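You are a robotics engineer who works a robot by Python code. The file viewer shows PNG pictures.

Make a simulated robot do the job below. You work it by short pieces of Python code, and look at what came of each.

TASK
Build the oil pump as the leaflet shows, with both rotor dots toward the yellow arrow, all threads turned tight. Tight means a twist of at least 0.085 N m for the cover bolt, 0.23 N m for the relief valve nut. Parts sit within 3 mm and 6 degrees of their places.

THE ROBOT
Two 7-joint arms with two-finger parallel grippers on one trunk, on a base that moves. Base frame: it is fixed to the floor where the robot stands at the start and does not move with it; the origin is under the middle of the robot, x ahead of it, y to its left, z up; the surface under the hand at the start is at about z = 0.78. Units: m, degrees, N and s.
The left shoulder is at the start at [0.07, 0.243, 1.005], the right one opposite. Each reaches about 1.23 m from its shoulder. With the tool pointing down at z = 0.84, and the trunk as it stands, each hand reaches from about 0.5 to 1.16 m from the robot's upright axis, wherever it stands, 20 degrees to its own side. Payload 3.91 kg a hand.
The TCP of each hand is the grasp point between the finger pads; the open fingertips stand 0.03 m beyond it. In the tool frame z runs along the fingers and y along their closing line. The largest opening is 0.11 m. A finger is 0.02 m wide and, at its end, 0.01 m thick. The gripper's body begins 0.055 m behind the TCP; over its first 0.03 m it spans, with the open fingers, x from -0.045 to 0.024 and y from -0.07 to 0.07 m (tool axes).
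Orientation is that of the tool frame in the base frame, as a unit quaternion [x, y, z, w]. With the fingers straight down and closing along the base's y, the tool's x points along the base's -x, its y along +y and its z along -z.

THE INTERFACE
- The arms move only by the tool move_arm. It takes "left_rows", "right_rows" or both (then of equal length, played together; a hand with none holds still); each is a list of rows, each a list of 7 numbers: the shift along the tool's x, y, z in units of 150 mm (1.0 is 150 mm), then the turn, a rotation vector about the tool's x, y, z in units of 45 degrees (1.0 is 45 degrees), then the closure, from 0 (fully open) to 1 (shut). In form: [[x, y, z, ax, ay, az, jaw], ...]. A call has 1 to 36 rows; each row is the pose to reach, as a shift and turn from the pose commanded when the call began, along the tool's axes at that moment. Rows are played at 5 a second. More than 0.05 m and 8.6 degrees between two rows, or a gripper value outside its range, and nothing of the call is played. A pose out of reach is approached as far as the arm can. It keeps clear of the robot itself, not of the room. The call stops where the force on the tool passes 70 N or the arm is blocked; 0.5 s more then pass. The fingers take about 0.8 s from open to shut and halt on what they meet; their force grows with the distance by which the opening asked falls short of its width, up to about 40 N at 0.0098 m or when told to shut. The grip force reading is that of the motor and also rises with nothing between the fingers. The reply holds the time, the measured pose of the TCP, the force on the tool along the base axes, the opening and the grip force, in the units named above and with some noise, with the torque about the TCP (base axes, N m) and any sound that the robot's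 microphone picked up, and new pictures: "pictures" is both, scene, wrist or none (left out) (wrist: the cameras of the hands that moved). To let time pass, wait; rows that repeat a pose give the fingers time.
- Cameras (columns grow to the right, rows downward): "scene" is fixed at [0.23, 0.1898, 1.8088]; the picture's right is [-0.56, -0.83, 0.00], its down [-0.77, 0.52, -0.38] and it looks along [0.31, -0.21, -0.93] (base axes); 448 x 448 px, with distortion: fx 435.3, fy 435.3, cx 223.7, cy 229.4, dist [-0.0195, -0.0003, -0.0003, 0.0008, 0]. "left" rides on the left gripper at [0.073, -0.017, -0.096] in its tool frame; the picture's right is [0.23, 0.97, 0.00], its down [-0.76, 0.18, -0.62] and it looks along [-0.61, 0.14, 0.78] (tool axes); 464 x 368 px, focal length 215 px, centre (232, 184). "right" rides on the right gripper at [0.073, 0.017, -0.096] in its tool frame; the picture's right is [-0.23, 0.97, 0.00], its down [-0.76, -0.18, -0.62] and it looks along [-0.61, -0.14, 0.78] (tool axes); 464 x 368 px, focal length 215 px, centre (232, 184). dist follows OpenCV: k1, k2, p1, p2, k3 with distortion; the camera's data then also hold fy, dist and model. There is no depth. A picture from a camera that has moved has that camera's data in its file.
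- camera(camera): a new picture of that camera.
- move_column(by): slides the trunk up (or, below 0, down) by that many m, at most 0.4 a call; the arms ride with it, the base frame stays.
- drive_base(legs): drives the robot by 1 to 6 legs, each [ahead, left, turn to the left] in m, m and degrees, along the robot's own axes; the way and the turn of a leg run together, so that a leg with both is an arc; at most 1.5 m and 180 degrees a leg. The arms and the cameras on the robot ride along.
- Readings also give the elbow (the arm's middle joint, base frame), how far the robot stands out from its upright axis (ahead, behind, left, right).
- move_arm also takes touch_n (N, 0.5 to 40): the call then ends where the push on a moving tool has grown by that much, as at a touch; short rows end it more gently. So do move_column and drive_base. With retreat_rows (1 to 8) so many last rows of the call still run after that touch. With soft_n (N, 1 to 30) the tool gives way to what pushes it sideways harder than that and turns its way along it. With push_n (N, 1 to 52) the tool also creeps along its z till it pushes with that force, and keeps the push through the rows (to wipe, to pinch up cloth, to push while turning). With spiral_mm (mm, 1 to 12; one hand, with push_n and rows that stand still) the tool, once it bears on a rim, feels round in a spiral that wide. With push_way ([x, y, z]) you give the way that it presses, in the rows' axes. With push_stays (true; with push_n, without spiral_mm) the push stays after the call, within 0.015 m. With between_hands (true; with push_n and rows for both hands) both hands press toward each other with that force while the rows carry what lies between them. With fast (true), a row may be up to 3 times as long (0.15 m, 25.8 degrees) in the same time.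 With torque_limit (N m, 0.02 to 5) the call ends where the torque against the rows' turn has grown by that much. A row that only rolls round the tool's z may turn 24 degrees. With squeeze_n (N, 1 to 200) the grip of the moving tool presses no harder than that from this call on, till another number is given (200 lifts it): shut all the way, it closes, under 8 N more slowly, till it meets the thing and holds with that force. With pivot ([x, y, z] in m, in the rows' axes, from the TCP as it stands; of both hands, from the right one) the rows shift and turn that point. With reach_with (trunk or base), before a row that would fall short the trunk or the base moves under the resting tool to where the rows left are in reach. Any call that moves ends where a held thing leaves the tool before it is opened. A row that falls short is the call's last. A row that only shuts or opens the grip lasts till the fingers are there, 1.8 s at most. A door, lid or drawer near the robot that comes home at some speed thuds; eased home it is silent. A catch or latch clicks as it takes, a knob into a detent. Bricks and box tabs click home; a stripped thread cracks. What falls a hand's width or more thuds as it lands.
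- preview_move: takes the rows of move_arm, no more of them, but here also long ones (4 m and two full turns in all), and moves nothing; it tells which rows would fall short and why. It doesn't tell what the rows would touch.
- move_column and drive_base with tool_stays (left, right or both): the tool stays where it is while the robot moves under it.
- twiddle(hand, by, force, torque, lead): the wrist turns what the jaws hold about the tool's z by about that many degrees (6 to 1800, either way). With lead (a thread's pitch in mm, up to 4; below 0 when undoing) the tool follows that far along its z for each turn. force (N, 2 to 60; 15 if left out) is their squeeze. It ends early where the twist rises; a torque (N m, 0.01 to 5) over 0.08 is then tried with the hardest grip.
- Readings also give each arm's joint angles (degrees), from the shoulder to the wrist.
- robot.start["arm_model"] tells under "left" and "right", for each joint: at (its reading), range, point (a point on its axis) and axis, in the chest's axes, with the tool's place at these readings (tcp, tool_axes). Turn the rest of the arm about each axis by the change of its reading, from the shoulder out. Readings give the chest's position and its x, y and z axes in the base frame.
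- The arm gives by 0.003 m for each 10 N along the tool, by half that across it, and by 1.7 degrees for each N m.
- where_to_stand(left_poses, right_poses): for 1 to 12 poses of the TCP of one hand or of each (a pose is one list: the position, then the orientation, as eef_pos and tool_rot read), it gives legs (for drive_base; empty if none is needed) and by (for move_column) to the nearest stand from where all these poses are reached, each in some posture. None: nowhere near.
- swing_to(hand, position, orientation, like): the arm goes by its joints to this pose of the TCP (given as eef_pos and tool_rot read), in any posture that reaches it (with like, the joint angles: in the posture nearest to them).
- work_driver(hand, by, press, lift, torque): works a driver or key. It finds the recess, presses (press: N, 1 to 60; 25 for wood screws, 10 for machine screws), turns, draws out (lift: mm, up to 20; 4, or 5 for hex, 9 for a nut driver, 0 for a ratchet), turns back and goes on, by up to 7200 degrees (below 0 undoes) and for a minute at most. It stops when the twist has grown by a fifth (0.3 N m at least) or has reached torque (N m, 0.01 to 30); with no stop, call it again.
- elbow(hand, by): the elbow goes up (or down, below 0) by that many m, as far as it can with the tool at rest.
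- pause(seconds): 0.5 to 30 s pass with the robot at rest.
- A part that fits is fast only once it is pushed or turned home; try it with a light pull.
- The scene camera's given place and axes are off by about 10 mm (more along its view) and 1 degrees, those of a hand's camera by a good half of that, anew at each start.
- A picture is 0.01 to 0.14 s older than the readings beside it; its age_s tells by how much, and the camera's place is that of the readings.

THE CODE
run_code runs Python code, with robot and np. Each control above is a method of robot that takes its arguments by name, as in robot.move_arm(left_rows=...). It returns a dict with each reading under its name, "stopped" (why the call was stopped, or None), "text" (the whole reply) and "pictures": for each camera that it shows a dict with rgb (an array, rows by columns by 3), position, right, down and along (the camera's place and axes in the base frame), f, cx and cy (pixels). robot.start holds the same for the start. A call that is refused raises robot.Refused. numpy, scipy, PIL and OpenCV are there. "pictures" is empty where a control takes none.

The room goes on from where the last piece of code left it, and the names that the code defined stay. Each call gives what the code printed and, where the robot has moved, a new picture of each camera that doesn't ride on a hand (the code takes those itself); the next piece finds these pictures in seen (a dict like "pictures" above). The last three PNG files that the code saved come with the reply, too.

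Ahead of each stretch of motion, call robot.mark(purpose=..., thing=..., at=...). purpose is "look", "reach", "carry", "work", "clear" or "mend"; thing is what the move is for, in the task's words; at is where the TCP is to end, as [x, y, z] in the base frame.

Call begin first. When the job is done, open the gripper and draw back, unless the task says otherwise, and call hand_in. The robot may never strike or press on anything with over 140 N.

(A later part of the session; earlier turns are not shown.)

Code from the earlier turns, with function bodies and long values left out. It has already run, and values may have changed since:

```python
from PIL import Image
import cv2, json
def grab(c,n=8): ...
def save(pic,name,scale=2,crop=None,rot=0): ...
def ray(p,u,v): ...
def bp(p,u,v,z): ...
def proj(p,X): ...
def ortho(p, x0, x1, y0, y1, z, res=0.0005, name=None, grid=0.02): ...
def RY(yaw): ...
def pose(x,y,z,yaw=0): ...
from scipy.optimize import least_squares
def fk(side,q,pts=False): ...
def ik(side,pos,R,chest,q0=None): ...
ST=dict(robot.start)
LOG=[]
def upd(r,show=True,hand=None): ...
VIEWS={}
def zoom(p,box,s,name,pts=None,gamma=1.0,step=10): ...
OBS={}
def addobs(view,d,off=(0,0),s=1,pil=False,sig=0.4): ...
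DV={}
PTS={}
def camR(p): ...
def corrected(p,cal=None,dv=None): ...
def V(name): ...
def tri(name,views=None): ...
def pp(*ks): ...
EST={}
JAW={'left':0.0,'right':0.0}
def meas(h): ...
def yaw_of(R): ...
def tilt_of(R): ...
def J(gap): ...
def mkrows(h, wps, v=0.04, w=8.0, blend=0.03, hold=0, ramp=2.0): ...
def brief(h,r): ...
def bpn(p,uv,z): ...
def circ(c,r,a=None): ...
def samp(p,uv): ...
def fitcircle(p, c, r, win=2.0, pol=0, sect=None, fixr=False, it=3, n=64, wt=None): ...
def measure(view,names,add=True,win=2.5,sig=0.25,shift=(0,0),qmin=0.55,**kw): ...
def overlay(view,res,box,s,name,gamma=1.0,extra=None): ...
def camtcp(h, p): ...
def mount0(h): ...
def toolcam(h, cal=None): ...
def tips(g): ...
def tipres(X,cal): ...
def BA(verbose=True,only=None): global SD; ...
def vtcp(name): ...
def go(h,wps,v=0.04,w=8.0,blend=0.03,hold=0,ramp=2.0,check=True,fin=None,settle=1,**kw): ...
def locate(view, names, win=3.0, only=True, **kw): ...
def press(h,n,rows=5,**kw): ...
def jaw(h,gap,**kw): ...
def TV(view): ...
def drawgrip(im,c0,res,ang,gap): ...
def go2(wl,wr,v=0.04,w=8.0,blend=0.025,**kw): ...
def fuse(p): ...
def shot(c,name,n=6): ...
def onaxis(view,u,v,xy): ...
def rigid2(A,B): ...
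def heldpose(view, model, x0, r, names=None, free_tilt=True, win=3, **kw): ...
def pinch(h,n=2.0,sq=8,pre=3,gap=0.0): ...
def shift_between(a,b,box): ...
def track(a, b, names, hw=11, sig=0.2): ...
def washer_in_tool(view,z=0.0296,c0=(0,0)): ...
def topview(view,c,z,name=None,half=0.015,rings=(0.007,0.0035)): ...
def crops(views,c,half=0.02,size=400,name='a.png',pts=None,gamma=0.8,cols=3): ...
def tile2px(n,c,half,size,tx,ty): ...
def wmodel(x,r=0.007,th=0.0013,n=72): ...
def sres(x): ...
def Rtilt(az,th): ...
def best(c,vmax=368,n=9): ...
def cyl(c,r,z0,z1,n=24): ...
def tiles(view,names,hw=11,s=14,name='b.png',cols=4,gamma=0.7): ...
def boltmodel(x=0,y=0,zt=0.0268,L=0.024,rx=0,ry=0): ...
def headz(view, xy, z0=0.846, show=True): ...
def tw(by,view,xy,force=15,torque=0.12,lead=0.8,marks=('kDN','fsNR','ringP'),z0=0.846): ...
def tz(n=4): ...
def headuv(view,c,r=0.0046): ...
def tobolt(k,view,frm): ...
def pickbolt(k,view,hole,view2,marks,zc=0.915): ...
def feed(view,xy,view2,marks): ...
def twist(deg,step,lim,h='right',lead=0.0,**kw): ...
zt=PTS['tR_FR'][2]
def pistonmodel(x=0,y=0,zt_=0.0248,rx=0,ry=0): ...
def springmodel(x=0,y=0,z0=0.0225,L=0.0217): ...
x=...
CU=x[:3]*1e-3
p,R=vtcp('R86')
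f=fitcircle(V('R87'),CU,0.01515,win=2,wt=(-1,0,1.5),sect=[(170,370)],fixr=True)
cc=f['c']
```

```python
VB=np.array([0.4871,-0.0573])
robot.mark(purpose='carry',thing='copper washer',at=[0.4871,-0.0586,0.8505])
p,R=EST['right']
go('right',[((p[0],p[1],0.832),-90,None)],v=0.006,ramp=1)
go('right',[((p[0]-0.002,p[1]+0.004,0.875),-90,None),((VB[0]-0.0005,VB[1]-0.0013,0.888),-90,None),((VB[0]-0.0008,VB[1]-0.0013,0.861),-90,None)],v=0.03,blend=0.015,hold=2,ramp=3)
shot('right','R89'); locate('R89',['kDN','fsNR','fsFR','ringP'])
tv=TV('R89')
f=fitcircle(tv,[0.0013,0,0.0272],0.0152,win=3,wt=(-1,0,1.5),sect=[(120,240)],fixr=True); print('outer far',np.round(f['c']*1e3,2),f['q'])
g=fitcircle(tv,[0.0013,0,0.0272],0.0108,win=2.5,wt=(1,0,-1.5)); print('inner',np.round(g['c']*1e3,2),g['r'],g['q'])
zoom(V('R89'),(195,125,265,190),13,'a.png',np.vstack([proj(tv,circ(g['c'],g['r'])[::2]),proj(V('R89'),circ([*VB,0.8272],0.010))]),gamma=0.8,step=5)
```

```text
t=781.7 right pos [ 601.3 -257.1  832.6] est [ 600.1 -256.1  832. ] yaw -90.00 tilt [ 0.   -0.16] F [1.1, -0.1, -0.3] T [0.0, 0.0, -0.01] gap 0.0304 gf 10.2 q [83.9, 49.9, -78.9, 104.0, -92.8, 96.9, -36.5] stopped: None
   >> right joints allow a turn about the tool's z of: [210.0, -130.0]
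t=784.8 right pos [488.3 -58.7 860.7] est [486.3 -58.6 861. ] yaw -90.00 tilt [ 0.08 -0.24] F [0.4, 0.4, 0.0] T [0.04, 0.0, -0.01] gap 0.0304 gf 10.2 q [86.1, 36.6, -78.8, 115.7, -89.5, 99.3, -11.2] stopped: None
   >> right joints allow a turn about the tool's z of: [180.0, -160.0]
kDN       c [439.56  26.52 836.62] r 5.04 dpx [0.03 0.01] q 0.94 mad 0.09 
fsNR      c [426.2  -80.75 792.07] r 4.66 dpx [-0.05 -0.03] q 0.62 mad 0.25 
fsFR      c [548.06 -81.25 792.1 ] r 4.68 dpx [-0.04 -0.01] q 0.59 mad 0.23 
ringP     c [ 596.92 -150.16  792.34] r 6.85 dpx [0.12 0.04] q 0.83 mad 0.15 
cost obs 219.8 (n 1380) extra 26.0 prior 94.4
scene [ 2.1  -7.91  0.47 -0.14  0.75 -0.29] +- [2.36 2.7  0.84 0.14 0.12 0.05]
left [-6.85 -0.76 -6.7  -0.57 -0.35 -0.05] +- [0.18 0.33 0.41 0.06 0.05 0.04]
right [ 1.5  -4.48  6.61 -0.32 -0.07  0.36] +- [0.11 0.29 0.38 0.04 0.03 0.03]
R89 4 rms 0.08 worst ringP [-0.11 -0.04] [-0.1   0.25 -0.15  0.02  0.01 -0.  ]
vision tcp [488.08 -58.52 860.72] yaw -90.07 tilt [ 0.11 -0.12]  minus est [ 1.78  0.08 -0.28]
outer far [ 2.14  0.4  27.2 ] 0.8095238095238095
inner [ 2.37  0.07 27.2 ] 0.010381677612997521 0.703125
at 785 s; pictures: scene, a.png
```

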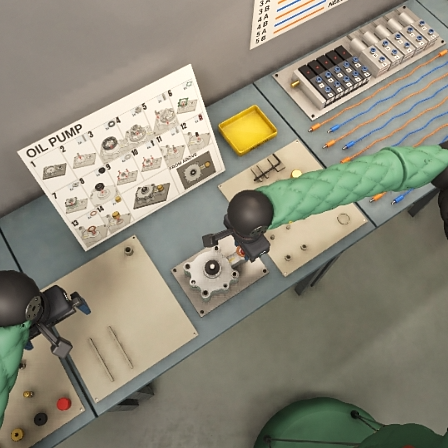

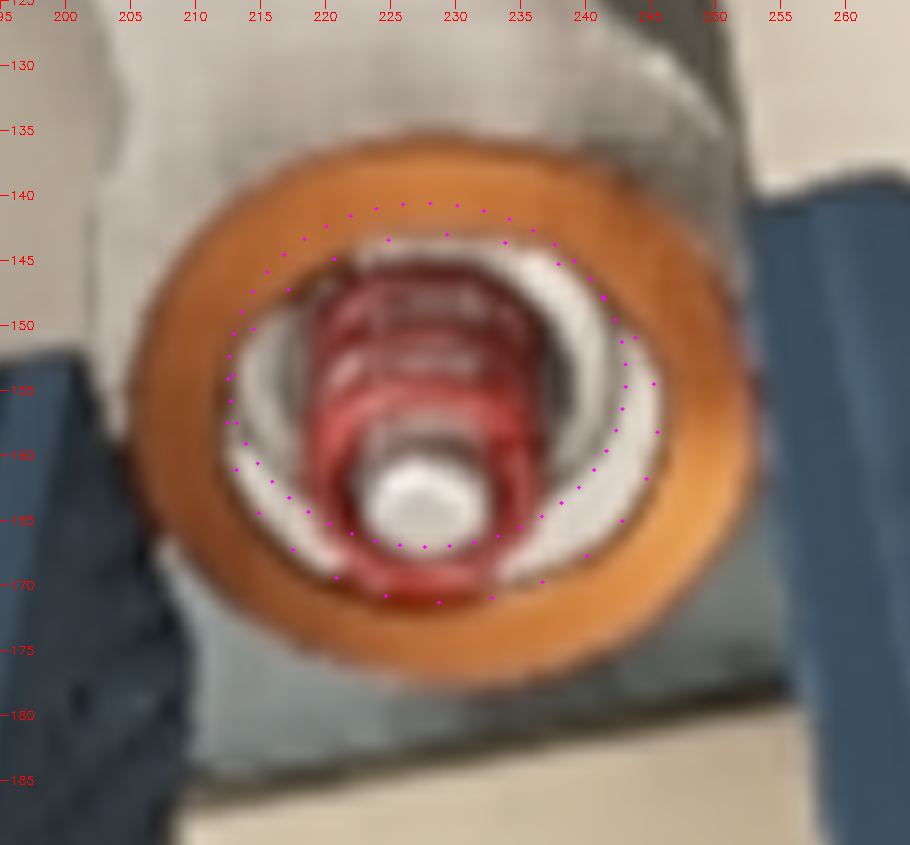

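```python
EST['right']=vtcp('R89')
go('right',[((0.4870,-0.0592,0.8592),-90,None),((0.4870,-0.0592,0.848),-90,None)],v=0.002,ramp=0,touch_n=2.5)
shot('right','R90'); locate('R90',['kDN','fsNR','fsFR','ringP'],win=2)
zoom(V('R90'),(195,125,265,190),13,'a.png',proj(V('R90'),circ([*VB,0.8218],0.0152)),gamma=0.8,step=5)
```

```text
t=787.0 right pos [487.2 -58.4 849.4] est [487.2 -58.4 849.4] yaw -90.00 tilt [ 0.   -0.16] F [0.1, 0.0, 1.2] T [-0.01, -0.02, -0.03] gap 0.0305 gf 10.2 q [85.4, 36.7, -79.1, 116.0, -90.3, 98.8, -11.1] stopped: stopped in row 7 (right hand): the force on the tool changed by as much as was asked; the commanded pose now lies on the row's line, as far along as the tool got
   >> right joints allow a turn about the tool's z of: [180.0, -160.0]
   >> stopped in row 7 (right hand): the force on the tool changed by as much as was asked; the commanded pose now lies on the row's line, as far along as the tool got
kDN       c [439.54  26.51 836.61] r 5.06 dpx [0.02 0.05] q 0.86 mad 0.09 
fsNR      c [426.2  -80.77 792.06] r 4.75 dpx [-0.05 -0.02] q 0.61 mad 0.25 
fsFR      c [548.25 -81.18 792.09] r 4.61 dpx [ 0.19 -0.14] q 0.53 mad 0.32 REJ
ringP     c [ 596.87 -149.97  792.34] r 6.71 dpx [ 0.09 -0.09] q 0.91 mad 0.16 
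cost obs 220.0 (n 1386) extra 26.0 prior 94.8
scene [ 2.11 -7.9   0.46 -0.14  0.75 -0.29] +- [2.36 2.7  0.84 0.14 0.12 0.05]
left [-6.86 -0.77 -6.7  -0.57 -0.35 -0.05] +- [0.18 0.33 0.41 0.06 0.05 0.04]
right [ 1.5  -4.48  6.61 -0.32 -0.07  0.36] +- [0.11 0.29 0.38 0.04 0.03 0.03]
R90 3 rms 0.08 worst ringP [-0.09  0.08] [-0.41  0.27  0.15 -0.    0.01 -0.04]
vision tcp [486.86 -58.6  850.08] yaw -90.06 tilt [ 0.06 -0.07]  minus est [-0.34 -0.2   0.68]
at 787 s; pictures: scene, a.png
```

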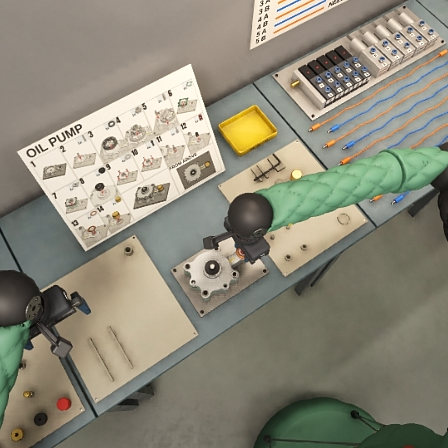

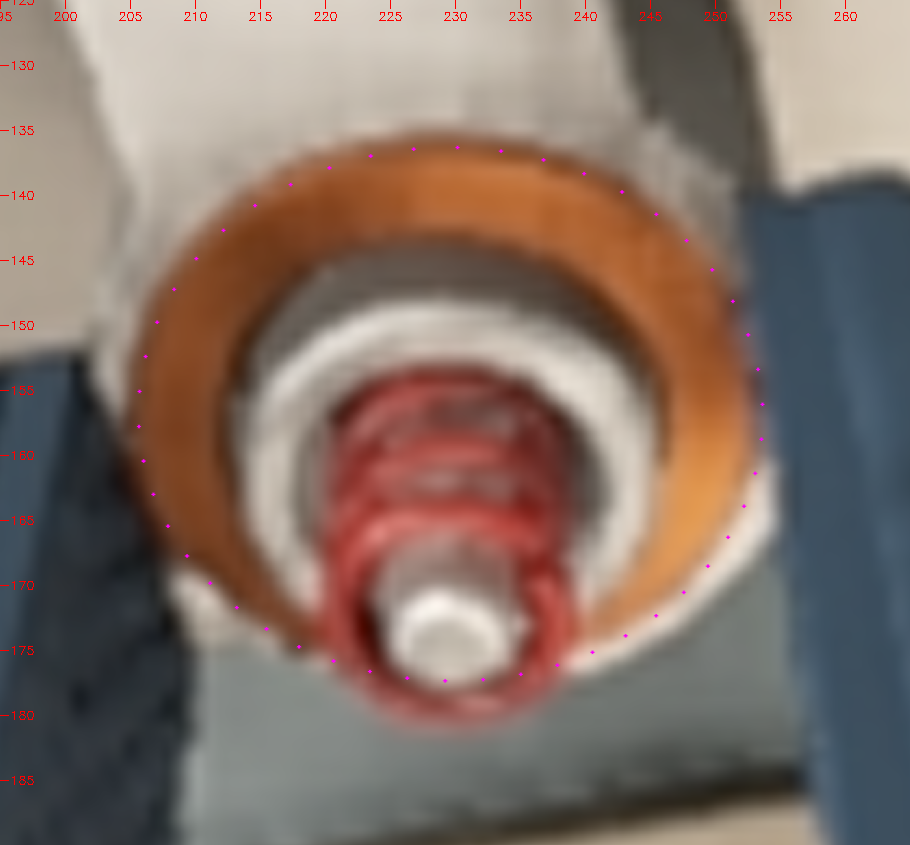

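```python
p,R=vtcp('R90'); EST['right']=(p,R); n_=PTS['nut'].copy()
robot.mark(purpose='clear',thing='copper washer',at=[float(p[0]),float(p[1]),0.885])
jaw('right',0.040)
robot.mark(purpose='reach',thing='relief valve nut',at=[float(n_[0]),float(n_[1]),0.824])
go('right',[((p[0],p[1],0.892),-90,None),((n_[0]-0.004,n_[1]+0.008,0.875),-90,None),((n_[0],n_[1],0.843),-90,None)],v=0.04,blend=0.015,hold=2)
shot('right','R91')
zoom(V('R91'),(190,110,270,190),10,'a.png',proj(V('R91'),np.vstack([circ(n_,0.013)[::2],circ([n_[0],n_[1],zt],0.014)[::2]])),gamma=0.8,step=5)
zoom(V('R91'),(0,0,464,260),2.6,'b.png',proj(V('R91'),np.array([PTS[n] for n in ['pegW3','pegW4','pegS','nut','ringC','tR_NR','tR_FR','dh2','keyEnd']])),step=20)
```

```text
t=787.9 right pos [486.7 -58.8 849.5] est [486.9 -58.6 850.1] yaw -90.00 tilt [-0.08 -0.24] F [-0.6, 0.6, 0.2] T [0.01, -0.01, -0.01] gap 0.0405 gf 0.1 q [85.4, 36.7, -79.1, 116.1, -90.3, 98.9, -11.1] stopped: None
   >> right joints allow a turn about the tool's z of: [180.0, -160.0]
t=791.2 right pos [ 588.7 -304.   840.4] est [ 590.4 -303.   843. ] yaw -90.16 tilt [0.08 0.08] F [0.0, 0.1, -0.1] T [-0.03, -0.01, 0.01] gap 0.0405 gf 0.2 q [83.6, 54.2, -77.1, 105.1, -92.0, 97.9, -39.7] stopped: None
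   >> right joints allow a turn about the tool's z of: [210.0, -130.0]
at 791 s; pictures: scene, a.png, b.png
```

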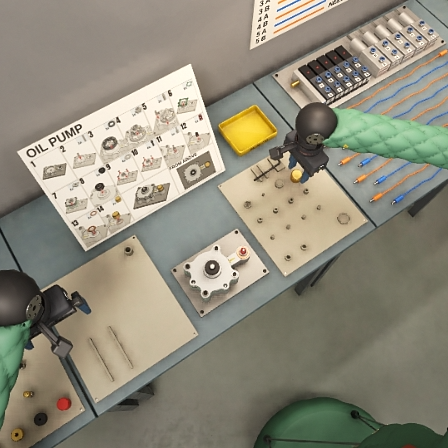

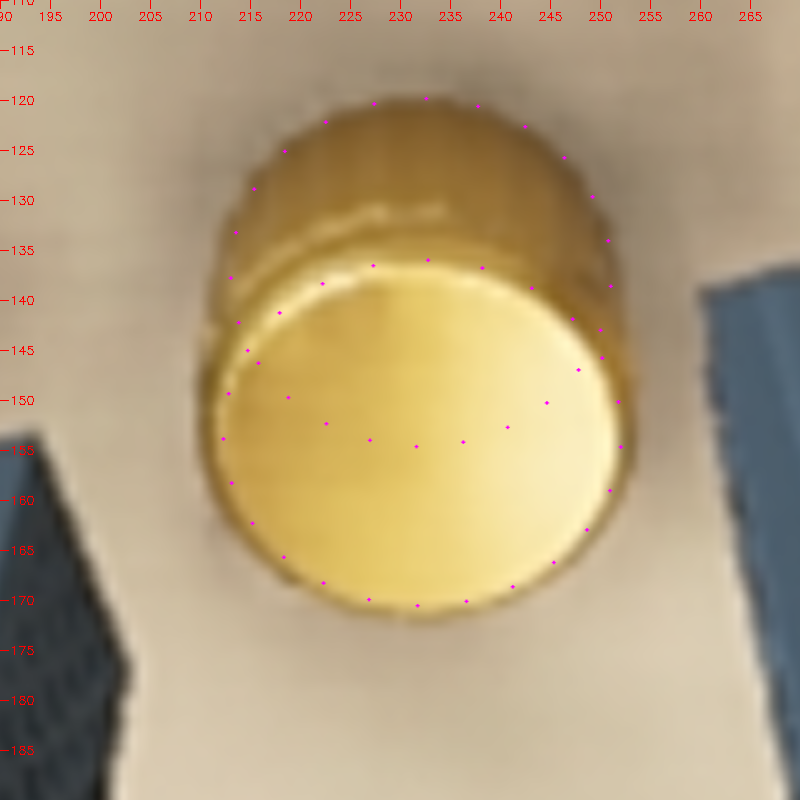

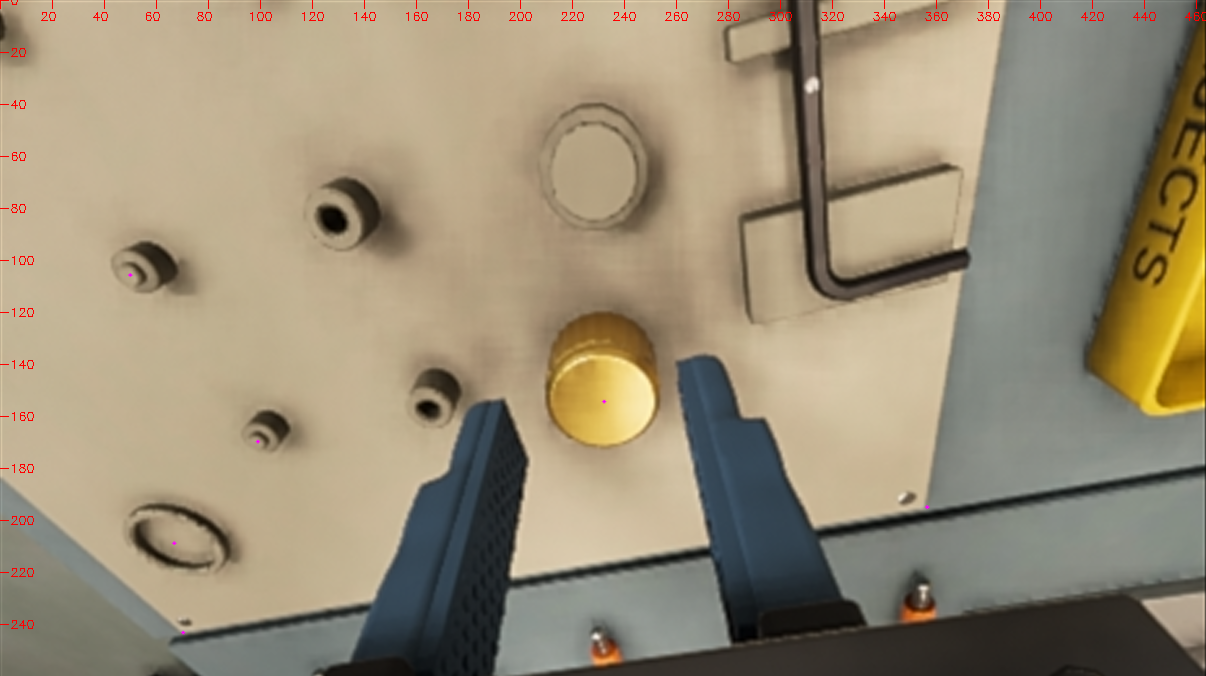

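```python
addobs('R91',{'pegW3':(130/2.6,273/2.6),'pegW4':(258/2.6,440/2.6),'tR_FR':(928/2.6,506/2.6)},sig=0.6); BA(only=['R91'])
f=fitcircle(V('R91'),PTS['nut']-[0,0,0.0005],0.0135,win=2,sect=[(180,360)],fixr=True,wt=(-1,-1,2)); print(np.round(f['c']*1e3,2),f['q'])
g=fitcircle(V('R91'),[n_[0],n_[1],zt],0.0146,win=2.5,sect=[(0,180)],pol=1); print(np.round(g['c']*1e3,2),g['r'],g['q'])
print(bp(V('R91'),231.6,154.7,0.808),vtcp('R91')[0])
```

```text
cost obs 220.1 (n 1392) extra 26.0 prior 94.9
scene [ 2.15 -7.85  0.48 -0.14  0.75 -0.29] +- [2.36 2.7  0.84 0.14 0.12 0.05]
left [-6.86 -0.77 -6.69 -0.57 -0.35 -0.05] +- [0.18 0.33 0.41 0.06 0.05 0.04]
right [ 1.5  -4.48  6.62 -0.32 -0.07  0.36] +- [0.11 0.29 0.38 0.04 0.03 0.03]
R91 3 rms 0.09 worst tR_FR [-0.1  -0.02] [-0.23 -0.22  0.01 -0.    0.01 -0.  ]
[ 590.11 -303.85  807.48] 0.875
[ 589.55 -304.2   785.14] 0.015137707255781329 0.84375
[ 0.5897 -0.3034  0.808 ] [ 0.5884 -0.3041  0.8414]
at 791 s; pictures: none, as the robot has not moved
```

```python
EST['right']=vtcp('R91'); N0=np.array([0.5898,-0.3037])
go('right',[((*N0,0.836),-90,None),((*N0,0.8225),-90,None)],v=0.005,ramp=1,fin=0.0,squeeze_n=20)
assert 0.026<ST['right_finger_gap']<0.032
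zg=ST['right_eef_pos'][2]
robot.mark(purpose='carry',thing='relief valve nut',at=[0.4871,-0.0573,0.863])
go('right',[((*N0,0.880),-90,None),((VB[0]-0.0008,VB[1],0.897),-90,None),((VB[0]-0.001,VB[1],0.8815),-90,None)],v=0.035,blend=0.015,hold=2,ramp=3)
shot('right','R92'); locate('R92',['kDN','fsNR','fsFR','ringP'])
tv=TV('R92')
def nutmodel(x=0,y=0,zb=0.0374):
    a=np.linspace(0,2*np.pi,36,endpoint=False); return np.vstack([circ([x,y,zb],0.0148,a),circ([x,y,zb-0.0228],0.0133,a)])
zoom(V('R92'),(190,110,270,200),10,'a.png',np.vstack([proj(tv,nutmodel()),proj(V('R92'),circ([*VB,0.8218],0.0152)[:24])]),gamma=0.8,step=5)
```

```text
t=793.8 right pos [ 591.7 -302.2  823.4] est [ 589.8 -303.7  822.5] yaw -90.16 tilt [0.   0.16] F [-1.1, 0.4, 1.2] T [0.01, -0.01, 0.03] gap 0.0284 gf 19.0 q [82.4, 54.1, -77.5, 104.9, -92.9, 96.8, -39.9] stopped: None
   >> right joints allow a turn about the tool's z of: [210.0, -130.0]
t=797.6 right pos [487.9 -57.7 882.1] est [486.1 -57.3 881.5] yaw -90.16 tilt [-0.08  0.08] F [-0.3, 0.3, -0.5] T [-0.03, 0.02, 0.02] gap 0.0284 gf 19.5 q [87.8, 36.3, -77.8, 115.4, -87.3, 100.3, -10.9] stopped: None
   >> right joints allow a turn about the tool's z of: [180.0, -160.0]
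kDN       c [439.6   26.49 836.6 ] r 4.97 dpx [0.11 0.01] q 1.00 mad 0.10 
fsNR      c [426.18 -80.88 792.06] r 4.53 dpx [-0.02  0.08] q 0.80 mad 0.21 
fsFR      c [547.92 -81.14 792.09] r 4.55 dpx [-0.2  -0.07] q 0.72 mad 0.25 
ringP     c [ 596.83 -150.22  792.34] r 6.83 dpx [0.01 0.11] q 0.92 mad 0.09 
cost obs 220.7 (n 1400) extra 26.0 prior 96.3
scene [ 2.15 -7.87  0.46 -0.14  0.75 -0.29] +- [2.36 2.7  0.84 0.14 0.12 0.05]
left [-6.87 -0.76 -6.7  -0.57 -0.35 -0.05] +- [0.18 0.33 0.41 0.06 0.05 0.04]
right [ 1.49 -4.47  6.6  -0.31 -0.07  0.36] +- [0.11 0.29 0.38 0.04 0.03 0.03]
R92 4 rms 0.13 worst fsFR [0.19 0.09] [ 0.28  0.72  0.82  0.02 -0.01  0.02]
vision tcp [487.51 -56.52 882.35] yaw -90.11 tilt [-0.06  0.14]  minus est [1.41 0.78 0.85]
at 798 s; pictures: scene, a.png
```

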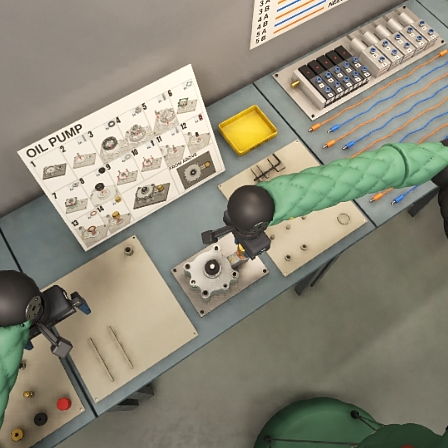

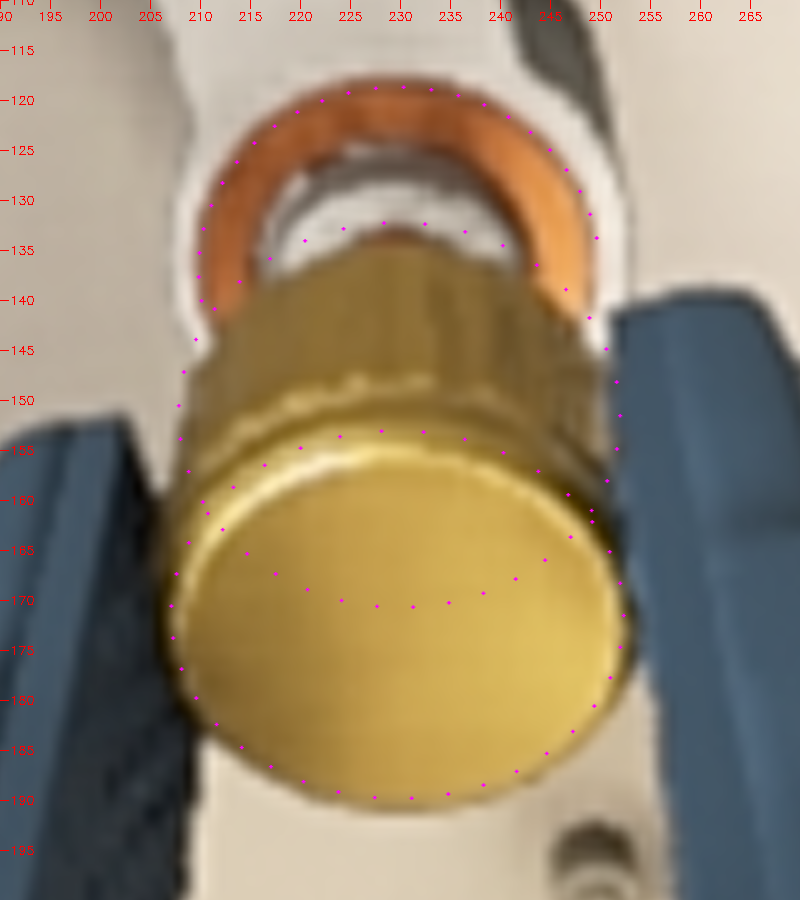

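```python
EST['right']=vtcp('R92')
go('right',[((0.4871,-0.0562,0.878),-90,None),((0.4871,-0.0562,0.857),-90,None)],v=0.003,ramp=1,touch_n=3)
shot('right','R93'); locate('R93',['kDN','fsNR','fsFR','ringP'],win=2)
zoom(V('R93'),(190,110,270,200),10,'a.png',np.vstack([proj(TV('R93'),nutmodel(x=-0.0011,zb=0.038)),proj(V('R93'),circ([*VB,0.8218],0.0152)[:24])]),gamma=0.8,step=5)
```

```text
t=799.9 right pos [487.  -56.1 863.6] est [487.  -56.1 863.6] yaw -90.08 tilt [-0.08  0.08] F [-1.6, -0.6, -2.7] T [0.04, 0.04, -0.01] gap 0.0284 gf 19.4 q [86.7, 36.4, -78.5, 115.6, -88.7, 99.5, -11.0] stopped: stopped in row 9 (right hand): the force on the tool changed by as much as was asked; the commanded pose now lies on the row's line, as far along as the tool got
   >> right joints allow a turn about the tool's z of: [180.0, -160.0]
   >> stopped in row 9 (right hand): the force on the tool changed by as much as was asked; the commanded pose now lies on the row's line, as far along as the tool got
kDN       c [439.53  26.5  836.59] r 5.03 dpx [-0.02  0.04] q 0.95 mad 0.10 
fsNR      c [426.3  -80.81 792.06] r 4.62 dpx [ 0.06 -0.01] q 0.53 mad 0.29 REJ
fsFR      c [548.07 -81.22 792.08] r 4.66 dpx [-0.02 -0.03] q 0.59 mad 0.27 
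ringP     c [ 596.8  -150.01  792.33] r 6.72 dpx [ 0.01 -0.04] q 0.86 mad 0.10 
cost obs 220.8 (n 1406) extra 26.0 prior 96.5
scene [ 2.15 -7.86  0.46 -0.14  0.75 -0.29] +- [2.36 2.7  0.84 0.14 0.12 0.05]
left [-6.87 -0.76 -6.7  -0.57 -0.34 -0.05] +- [0.18 0.33 0.41 0.06 0.05 0.04]
right [ 1.49 -4.47  6.6  -0.31 -0.07  0.36] +- [0.11 0.29 0.38 0.04 0.03 0.03]
R93 3 rms 0.04 worst ringP [-0.01  0.05] [ 0.06 -0.08  0.41 -0.02 -0.01 -0.02]
vision tcp [487.17 -56.73 863.98] yaw -90.08 tilt [-0.06  0.15]  minus est [ 0.17 -0.63  0.38]
at 800 s; pictures: scene, a.png
```

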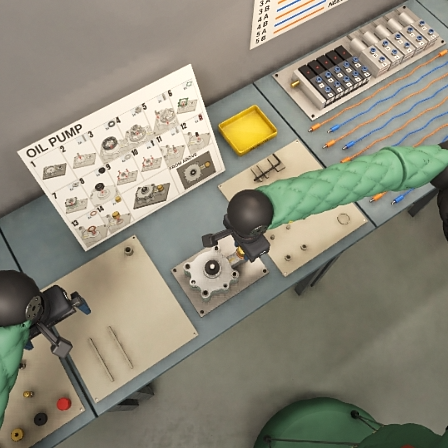

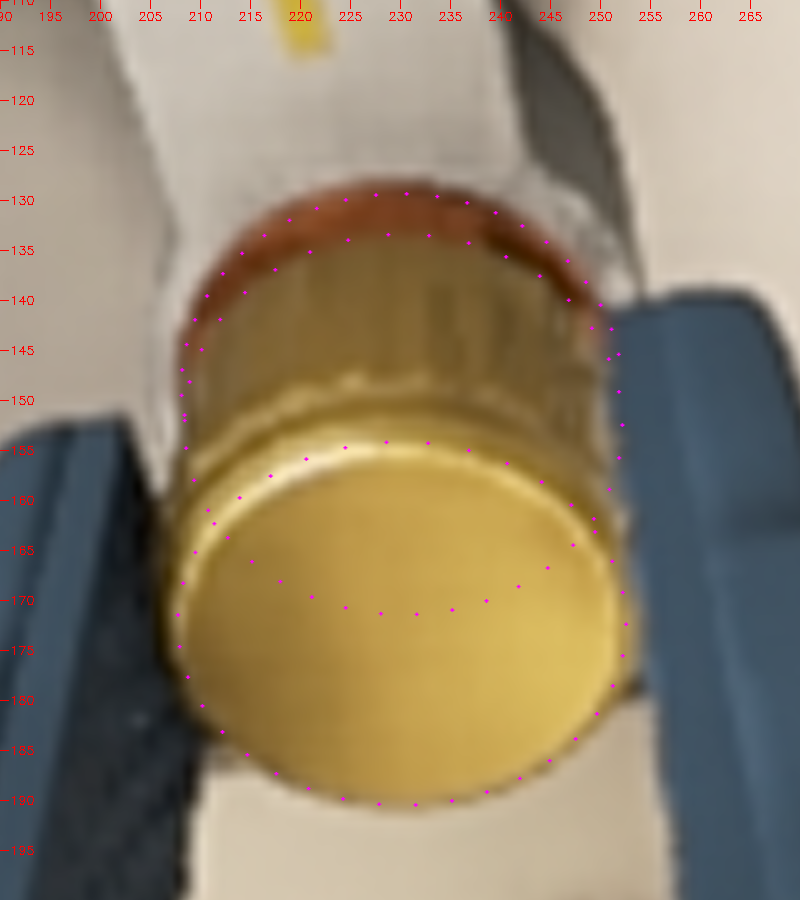

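```python
robot.mark(purpose='work',thing='relief valve nut',at=[0.4871,-0.0573,0.860])
rows=[[0,0,0,0,0,8*(i+1)/45,1.0] for i in range(19)]
r=upd(robot.move_arm(right_rows=rows,push_n=3,pivot=[-0.0008,0,0],torque_limit=0.3),False); EST['right']=meas('right'); brief('right',r)
shot('right','R94'); locate('R94',['kDN','kDL','fsNR','fsFR','fsNL','fsFL'],win=2)
zoom(V('R94'),(190,110,270,200),10,'a.png',np.vstack([proj(TV('R94'),nutmodel(x=-0.0011,zb=0.038)),proj(V('R94'),circ([*VB,0.8218],0.0152))]),gamma=0.8,step=5)
```

```text
t=804.1 right pos [488.4 -57.9 862.4] est [488.4 -57.9 862.4] yaw 117.90 tilt [-0.04  0.16] F [0.3, 3.7, 1.9] T [0.08, -0.02, 0.0] gap 0.0284 gf 19.4 q [85.9, 36.4, -77.6, 115.7, -89.1, 100.1, 141.0] stopped: None
   >> right joints allow a turn about the tool's z of: [30.0, -310.0]
kDN       c [440.96  27.1  836.61] r 3.87 dpx [-1.69  0.15] q 0.61 mad 0.26 
kDL none
fsNR      c [425.53 -79.61 792.04] r 4.46 dpx [0.06 1.65] q 0.61 mad 0.27 
fsFR      c [546.94 -81.81 792.02] r 4.40 dpx [ 1.75 -0.35] q 0.84 mad 0.18 
fsNL      c [424.33 103.84 792.13] r 4.16 dpx [0.8  1.62] q 0.42 mad 0.12 REJ
fsFL      c [549.06  99.79 792.09] r 6.17 dpx [-0.74 -0.48] q 0.55 mad 0.12 REJ
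cost obs 230.5 (n 1412) extra 26.2 prior 98.2
scene [ 2.13 -7.93  0.47 -0.14  0.75 -0.29] +- [2.36 2.7  0.84 0.14 0.12 0.05]
left [-6.87 -0.74 -6.67 -0.56 -0.35 -0.05] +- [0.18 0.33 0.41 0.06 0.05 0.04]
right [ 1.5  -4.45  6.63 -0.31 -0.07  0.35] +- [0.11 0.29 0.38 0.04 0.03 0.03]
R94 3 rms 1.80 worst kDN [ 1.99 -0.1 ] [-0.1   0.56  0.37  0.02 -0.03  0.1 ]
vision tcp [486.92 -57.13 862.92] yaw 117.99 tilt [-0.04  0.11]  minus est [-1.48  0.77  0.52]
at 804 s; pictures: scene, a.png
```

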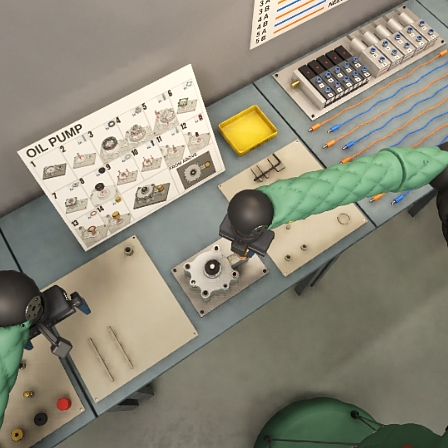

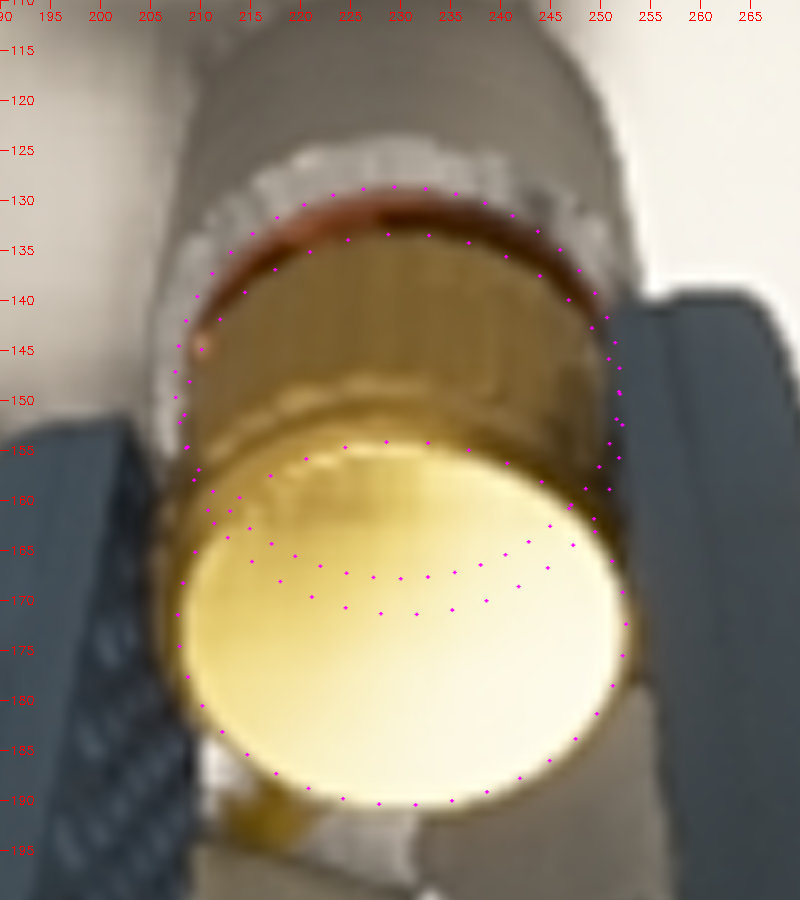

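```python
for k in ('kDN','fsNR','fsFR'): OBS.pop(('R94',k),None)
DV.pop('R94',None)
r=upd(robot.twiddle(hand='right',by=1440,force=15,torque=0.32,lead=1.5),False); EST['right']=meas('right'); JAW['right']=J(ST['right_finger_gap']); brief('right',r)
shot('right','R95'); locate('R95',['kDN','fsNR','fsFR','ringP'],win=2)
nm=np.vstack([circ([*VB,0.8218],0.0148)[::2],circ([*VB,0.8446],0.0133)[::2]])
zoom(V('R95'),(190,110,270,200),10,'a.png',proj(V('R95'),nm),gamma=0.8,step=5)
```

```text
t=864.1 right pos [488.  -55.2 859.2] est [488.  -55.2 859.2] yaw 106.67 tilt [-0.41  0.59] F [0.0, -0.3, -0.2] T [0.0, 0.0, 0.0] gap 0.045 gf 0.0 q [75.5, 33.8, -66.0, 115.6, -94.3, 108.7, 151.7] stopped: None
   >> fingers rolled: 910.0
   >> strokes: 6
kDN       c [439.7   26.5  836.64] r 3.78 dpx [-0.17 -0.04] q 0.78 mad 0.17 
fsNR      c [426.19 -80.76 792.12] r 4.52 dpx [ 0.04 -0.  ] q 0.59 mad 0.25 
fsFR      c [547.99 -81.05 792.17] r 4.57 dpx [0.1  0.18] q 0.67 mad 0.19 
ringP none
cost obs 221.3 (n 1412) extra 26.1 prior 99.1
scene [ 2.05 -7.79  0.45 -0.13  0.75 -0.29] +- [2.36 2.69 0.84 0.14 0.12 0.05]
left [-6.88 -0.76 -6.73 -0.57 -0.34 -0.05] +- [0.18 0.33 0.41 0.06 0.05 0.04]
right [ 1.5  -4.48  6.53 -0.32 -0.07  0.36] +- [0.11 0.29 0.38 0.04 0.03 0.03]
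R95 3 rms 0.15 worst fsFR [-0.09 -0.15] [ 0.36 -1.47  0.15 -0.03 -0.02 -0.  ]
vision tcp [487.66 -56.8  859.87] yaw 106.68 tilt [-0.45  0.48]  minus est [-0.34 -1.6   0.67]
at 864 s; pictures: scene, a.png
```

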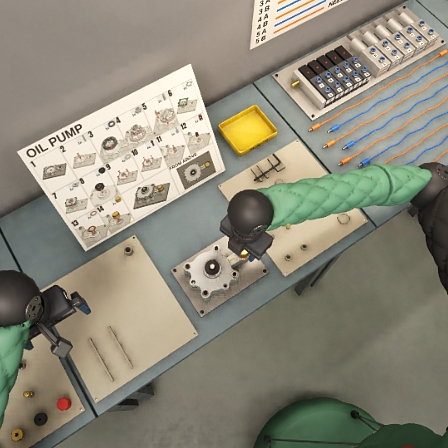

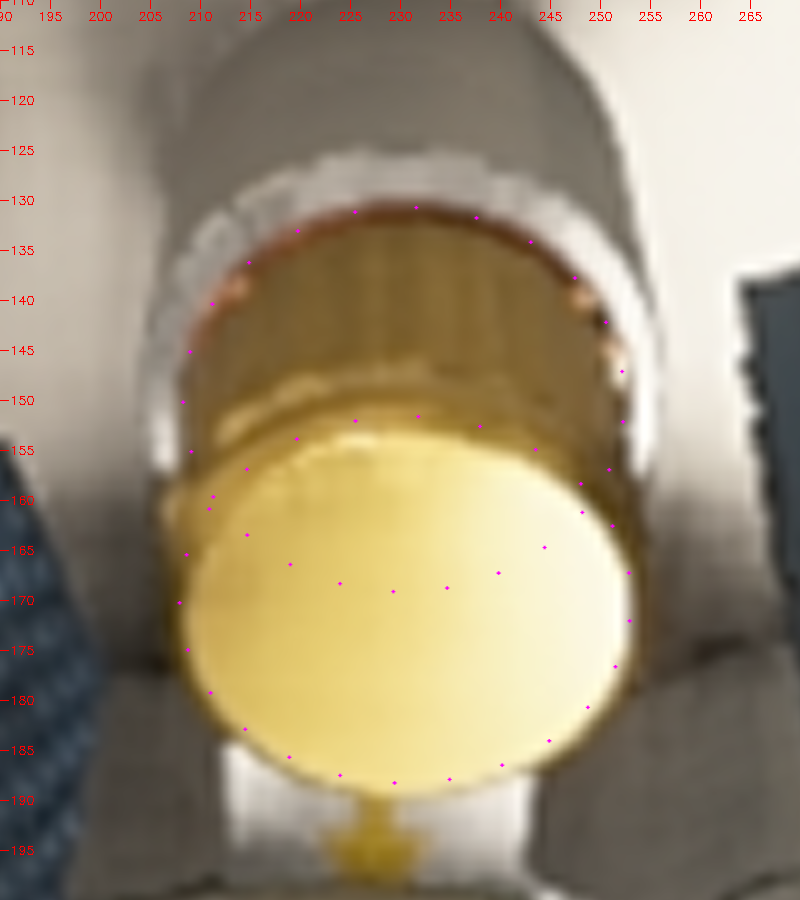

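```python
r=upd(robot.twiddle(hand='right',by=720,force=15,torque=0.32,lead=1.0),False); EST['right']=meas('right'); JAW['right']=J(ST['right_finger_gap']); brief('right',r)
shot('right','R96'); locate('R96',['kDN','fsNR','fsFR','ringP'],win=2)
zoom(V('R96'),(190,110,270,200),10,'a.png',proj(V('R96'),nm),gamma=0.8,step=5)
```

```text
t=900.5 right pos [488.3 -57.1 860.1] est [488.3 -57.1 860.1] yaw -141.97 tilt [-0.32 -0.11] F [-0.4, -0.2, -0.1] T [-0.01, -0.02, -0.03] gap 0.0449 gf 0.1 q [77.1, 34.2, -67.9, 115.6, -93.7, 107.8, 40.8] stopped: the twist at the wrist rose to the torque asked for
   >> fingers rolled: 246.0
   >> strokes: 4
   >> stopped: the twist at the wrist rose to the torque asked for
kDN       c [439.33  26.68 836.65] r 4.80 dpx [-0.2   0.19] q 0.84 mad 0.11 
fsNR      c [426.84 -81.03 792.08] r 4.57 dpx [ 0.5  -0.34] q 0.58 mad 0.30 
fsFR      c [547.98 -81.23 792.15] r 4.34 dpx [0.02 0.16] q 0.73 mad 0.20 
ringP     c [ 596.84 -149.9   792.32] r 6.90 dpx [-0.07 -0.15] q 0.94 mad 0.09 
cost obs 224.2 (n 1420) extra 26.2 prior 100.9
scene [ 2.09 -7.77  0.5  -0.13  0.75 -0.29] +- [2.36 2.69 0.84 0.14 0.12 0.05]
left [-6.87 -0.76 -6.7  -0.57 -0.34 -0.05] +- [0.18 0.33 0.41 0.06 0.05 0.04]
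right [ 1.49 -4.48  6.57 -0.31 -0.07  0.36] +- [0.11 0.29 0.38 0.04 0.03 0.03]
R96 4 rms 0.35 worst fsNR [-0.51  0.34] [-0.63 -0.59 -0.45 -0.06  0.01 -0.07]
vision tcp [487.29 -57.57 859.32] yaw -142.15 tilt [-0.34 -0.09]  minus est [-1.01 -0.47 -0.78]
at 901 s; pictures: scene, a.png
```

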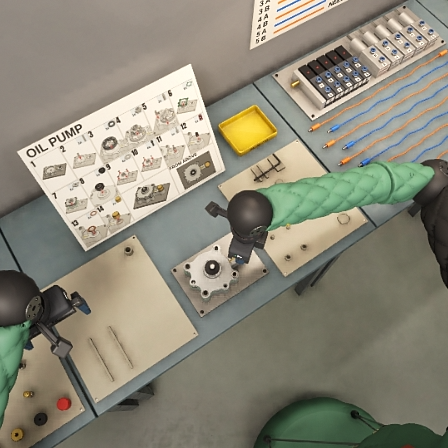

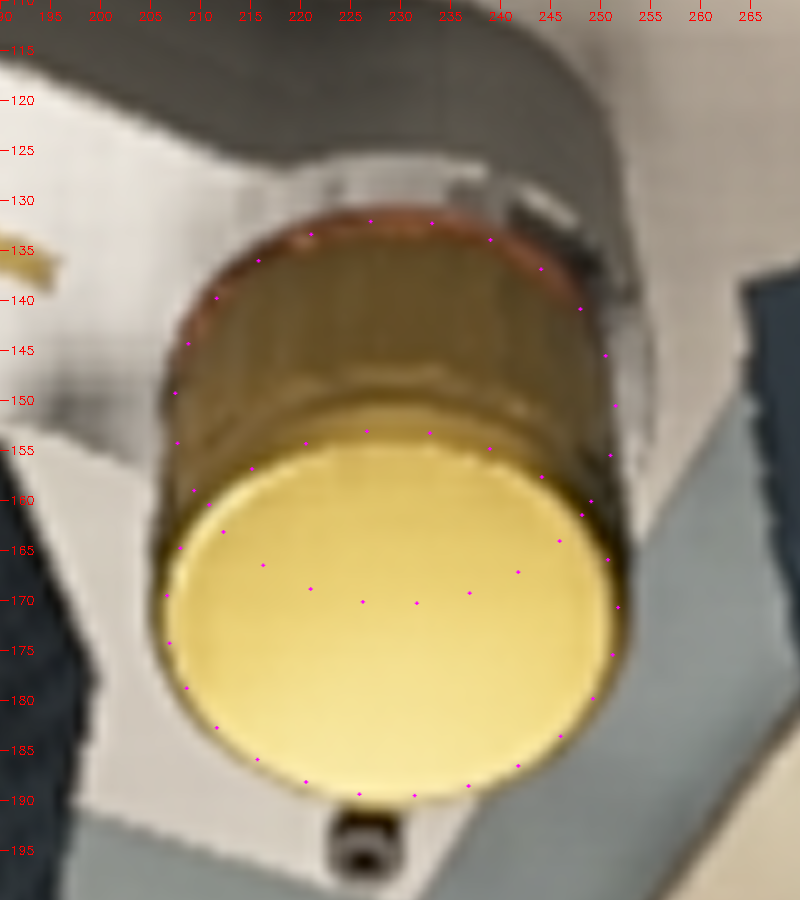

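```python
EST['right']=vtcp('R96'); p,R=EST['right']
robot.mark(purpose='clear',thing='relief valve nut',at=[0.50,-0.25,1.0])
go('right',[((p[0],p[1],0.925),-142,None),((0.50,-0.25,1.0),-160,0.10)],v=0.04,blend=0.02,hold=1)
shot('right','R97'); shot('left','L29'); shot('scene','S6',n=10)
c0=np.array([0.487,0.01,0.835])
for v in ('R97','L29','S6'): print(v,proj(V(v),c0))
crops(['L29','S6','R97'],c0,0.10,520,name='a.png')
Image.fromarray(np.hstack([cv2.resize(np.clip(VIEWS[v]['rgb'],0,255).astype(np.uint8),(800,800),interpolation=cv2.INTER_CUBIC) for v in ('S1','S6')])).save('b.png')
```

```text
t=903.5 right pos [ 498.7 -250.8 1000. ] est [ 500. -250. 1000.] yaw -159.83 tilt [0.09 0.13] F [-0.5, -0.3, -0.2] T [-0.02, -0.01, 0.01] gap 0.1001 gf 0.0 q [100.3, 54.2, -80.0, 114.1, -77.2, 103.7, 41.7] stopped: None
   >> right joints allow a turn about the tool's z of: [130.0, -210.0]
R97 [[-10.0533  76.7963]]
L29 [[-143.4948  -37.9362]]
S6 [[219.4264 265.0868]]
at 904 s; pictures: scene, a.png, b.png
```

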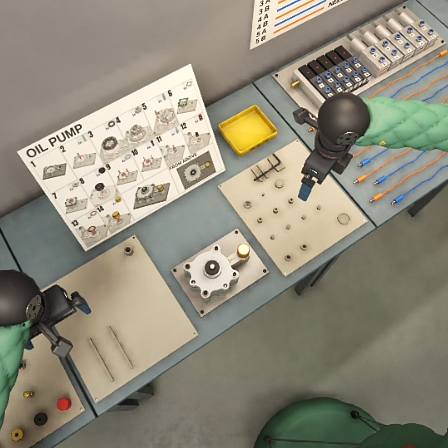

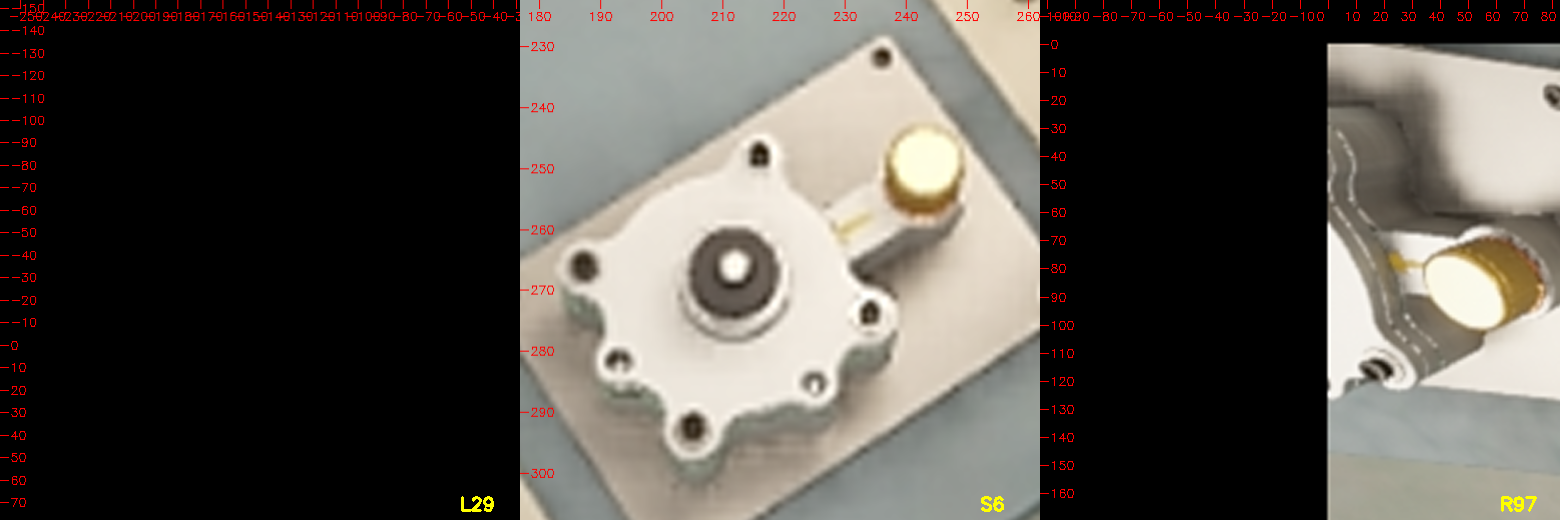

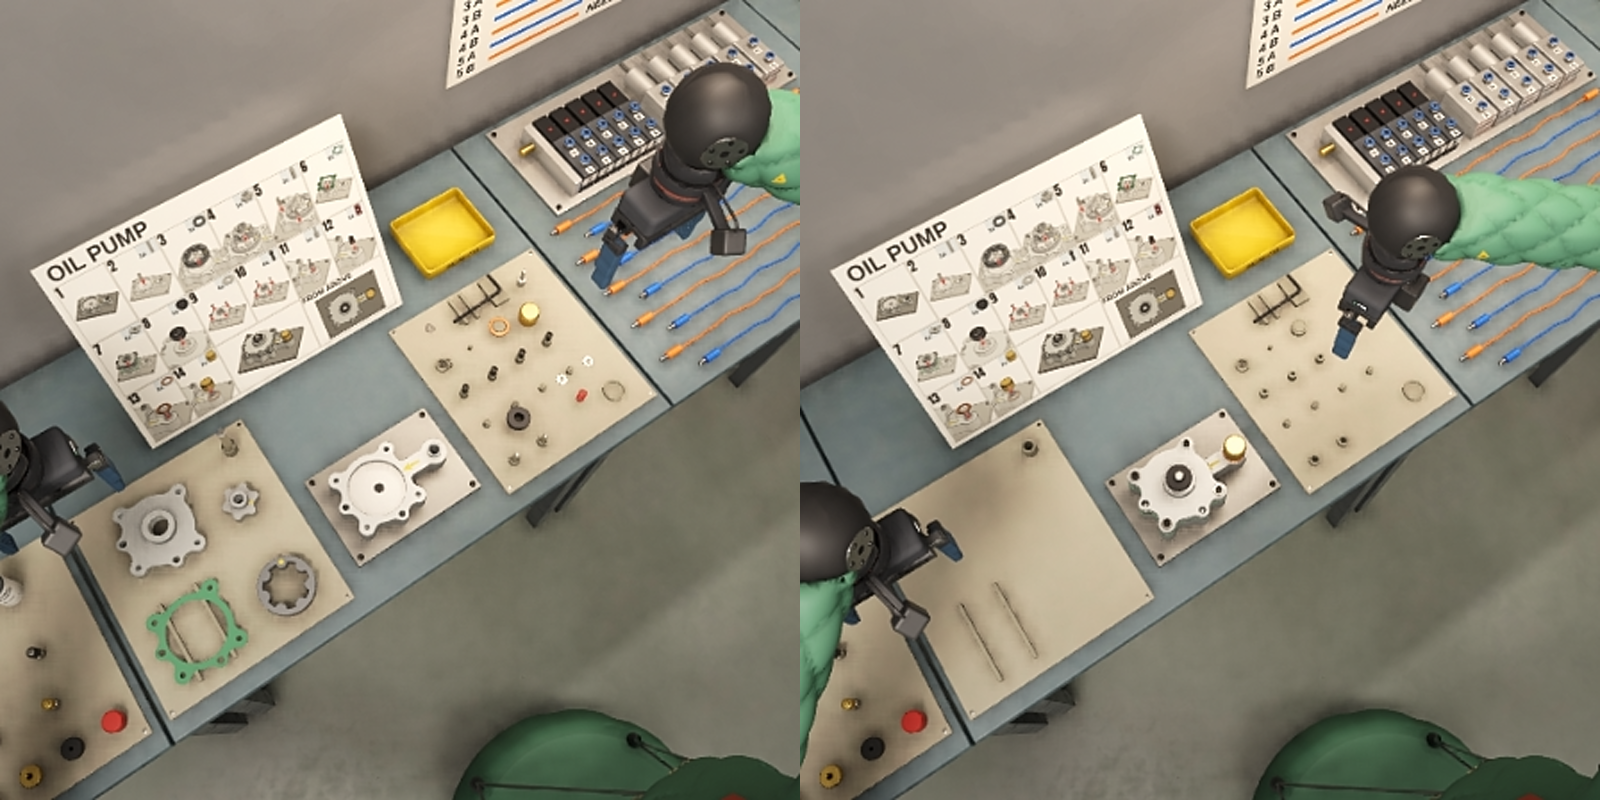

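```python
import re
for l in LOG:
    m=[s for s in l['text'].split('\n') if re.search('sound|crack|thud|click|heard|microphone|snap',s,re.I)]
    if m: print(l.get('clock'),m)
print('max force',max(np.linalg.norm(l[h+'_ft_force']) for l in LOG for h in('left','right') if h+'_ft_force' in l))
print(ST['left_finger_gap'],ST['right_finger_gap'],ST['left_eef_pos'],ST['right_eef_pos'])
```

```text
54.1 ['heard: snap']
68.7 ['heard: snap']
118.9 ['heard: snap']
max force 35.148399679075006
0.1099 0.1001 [0.5207, 0.3583, 0.9993] [0.4987, -0.2508, 1.0]
at 904 s; pictures: none, as the robot has not moved
```

Request:
hand_in()

```text
Handed in.
```

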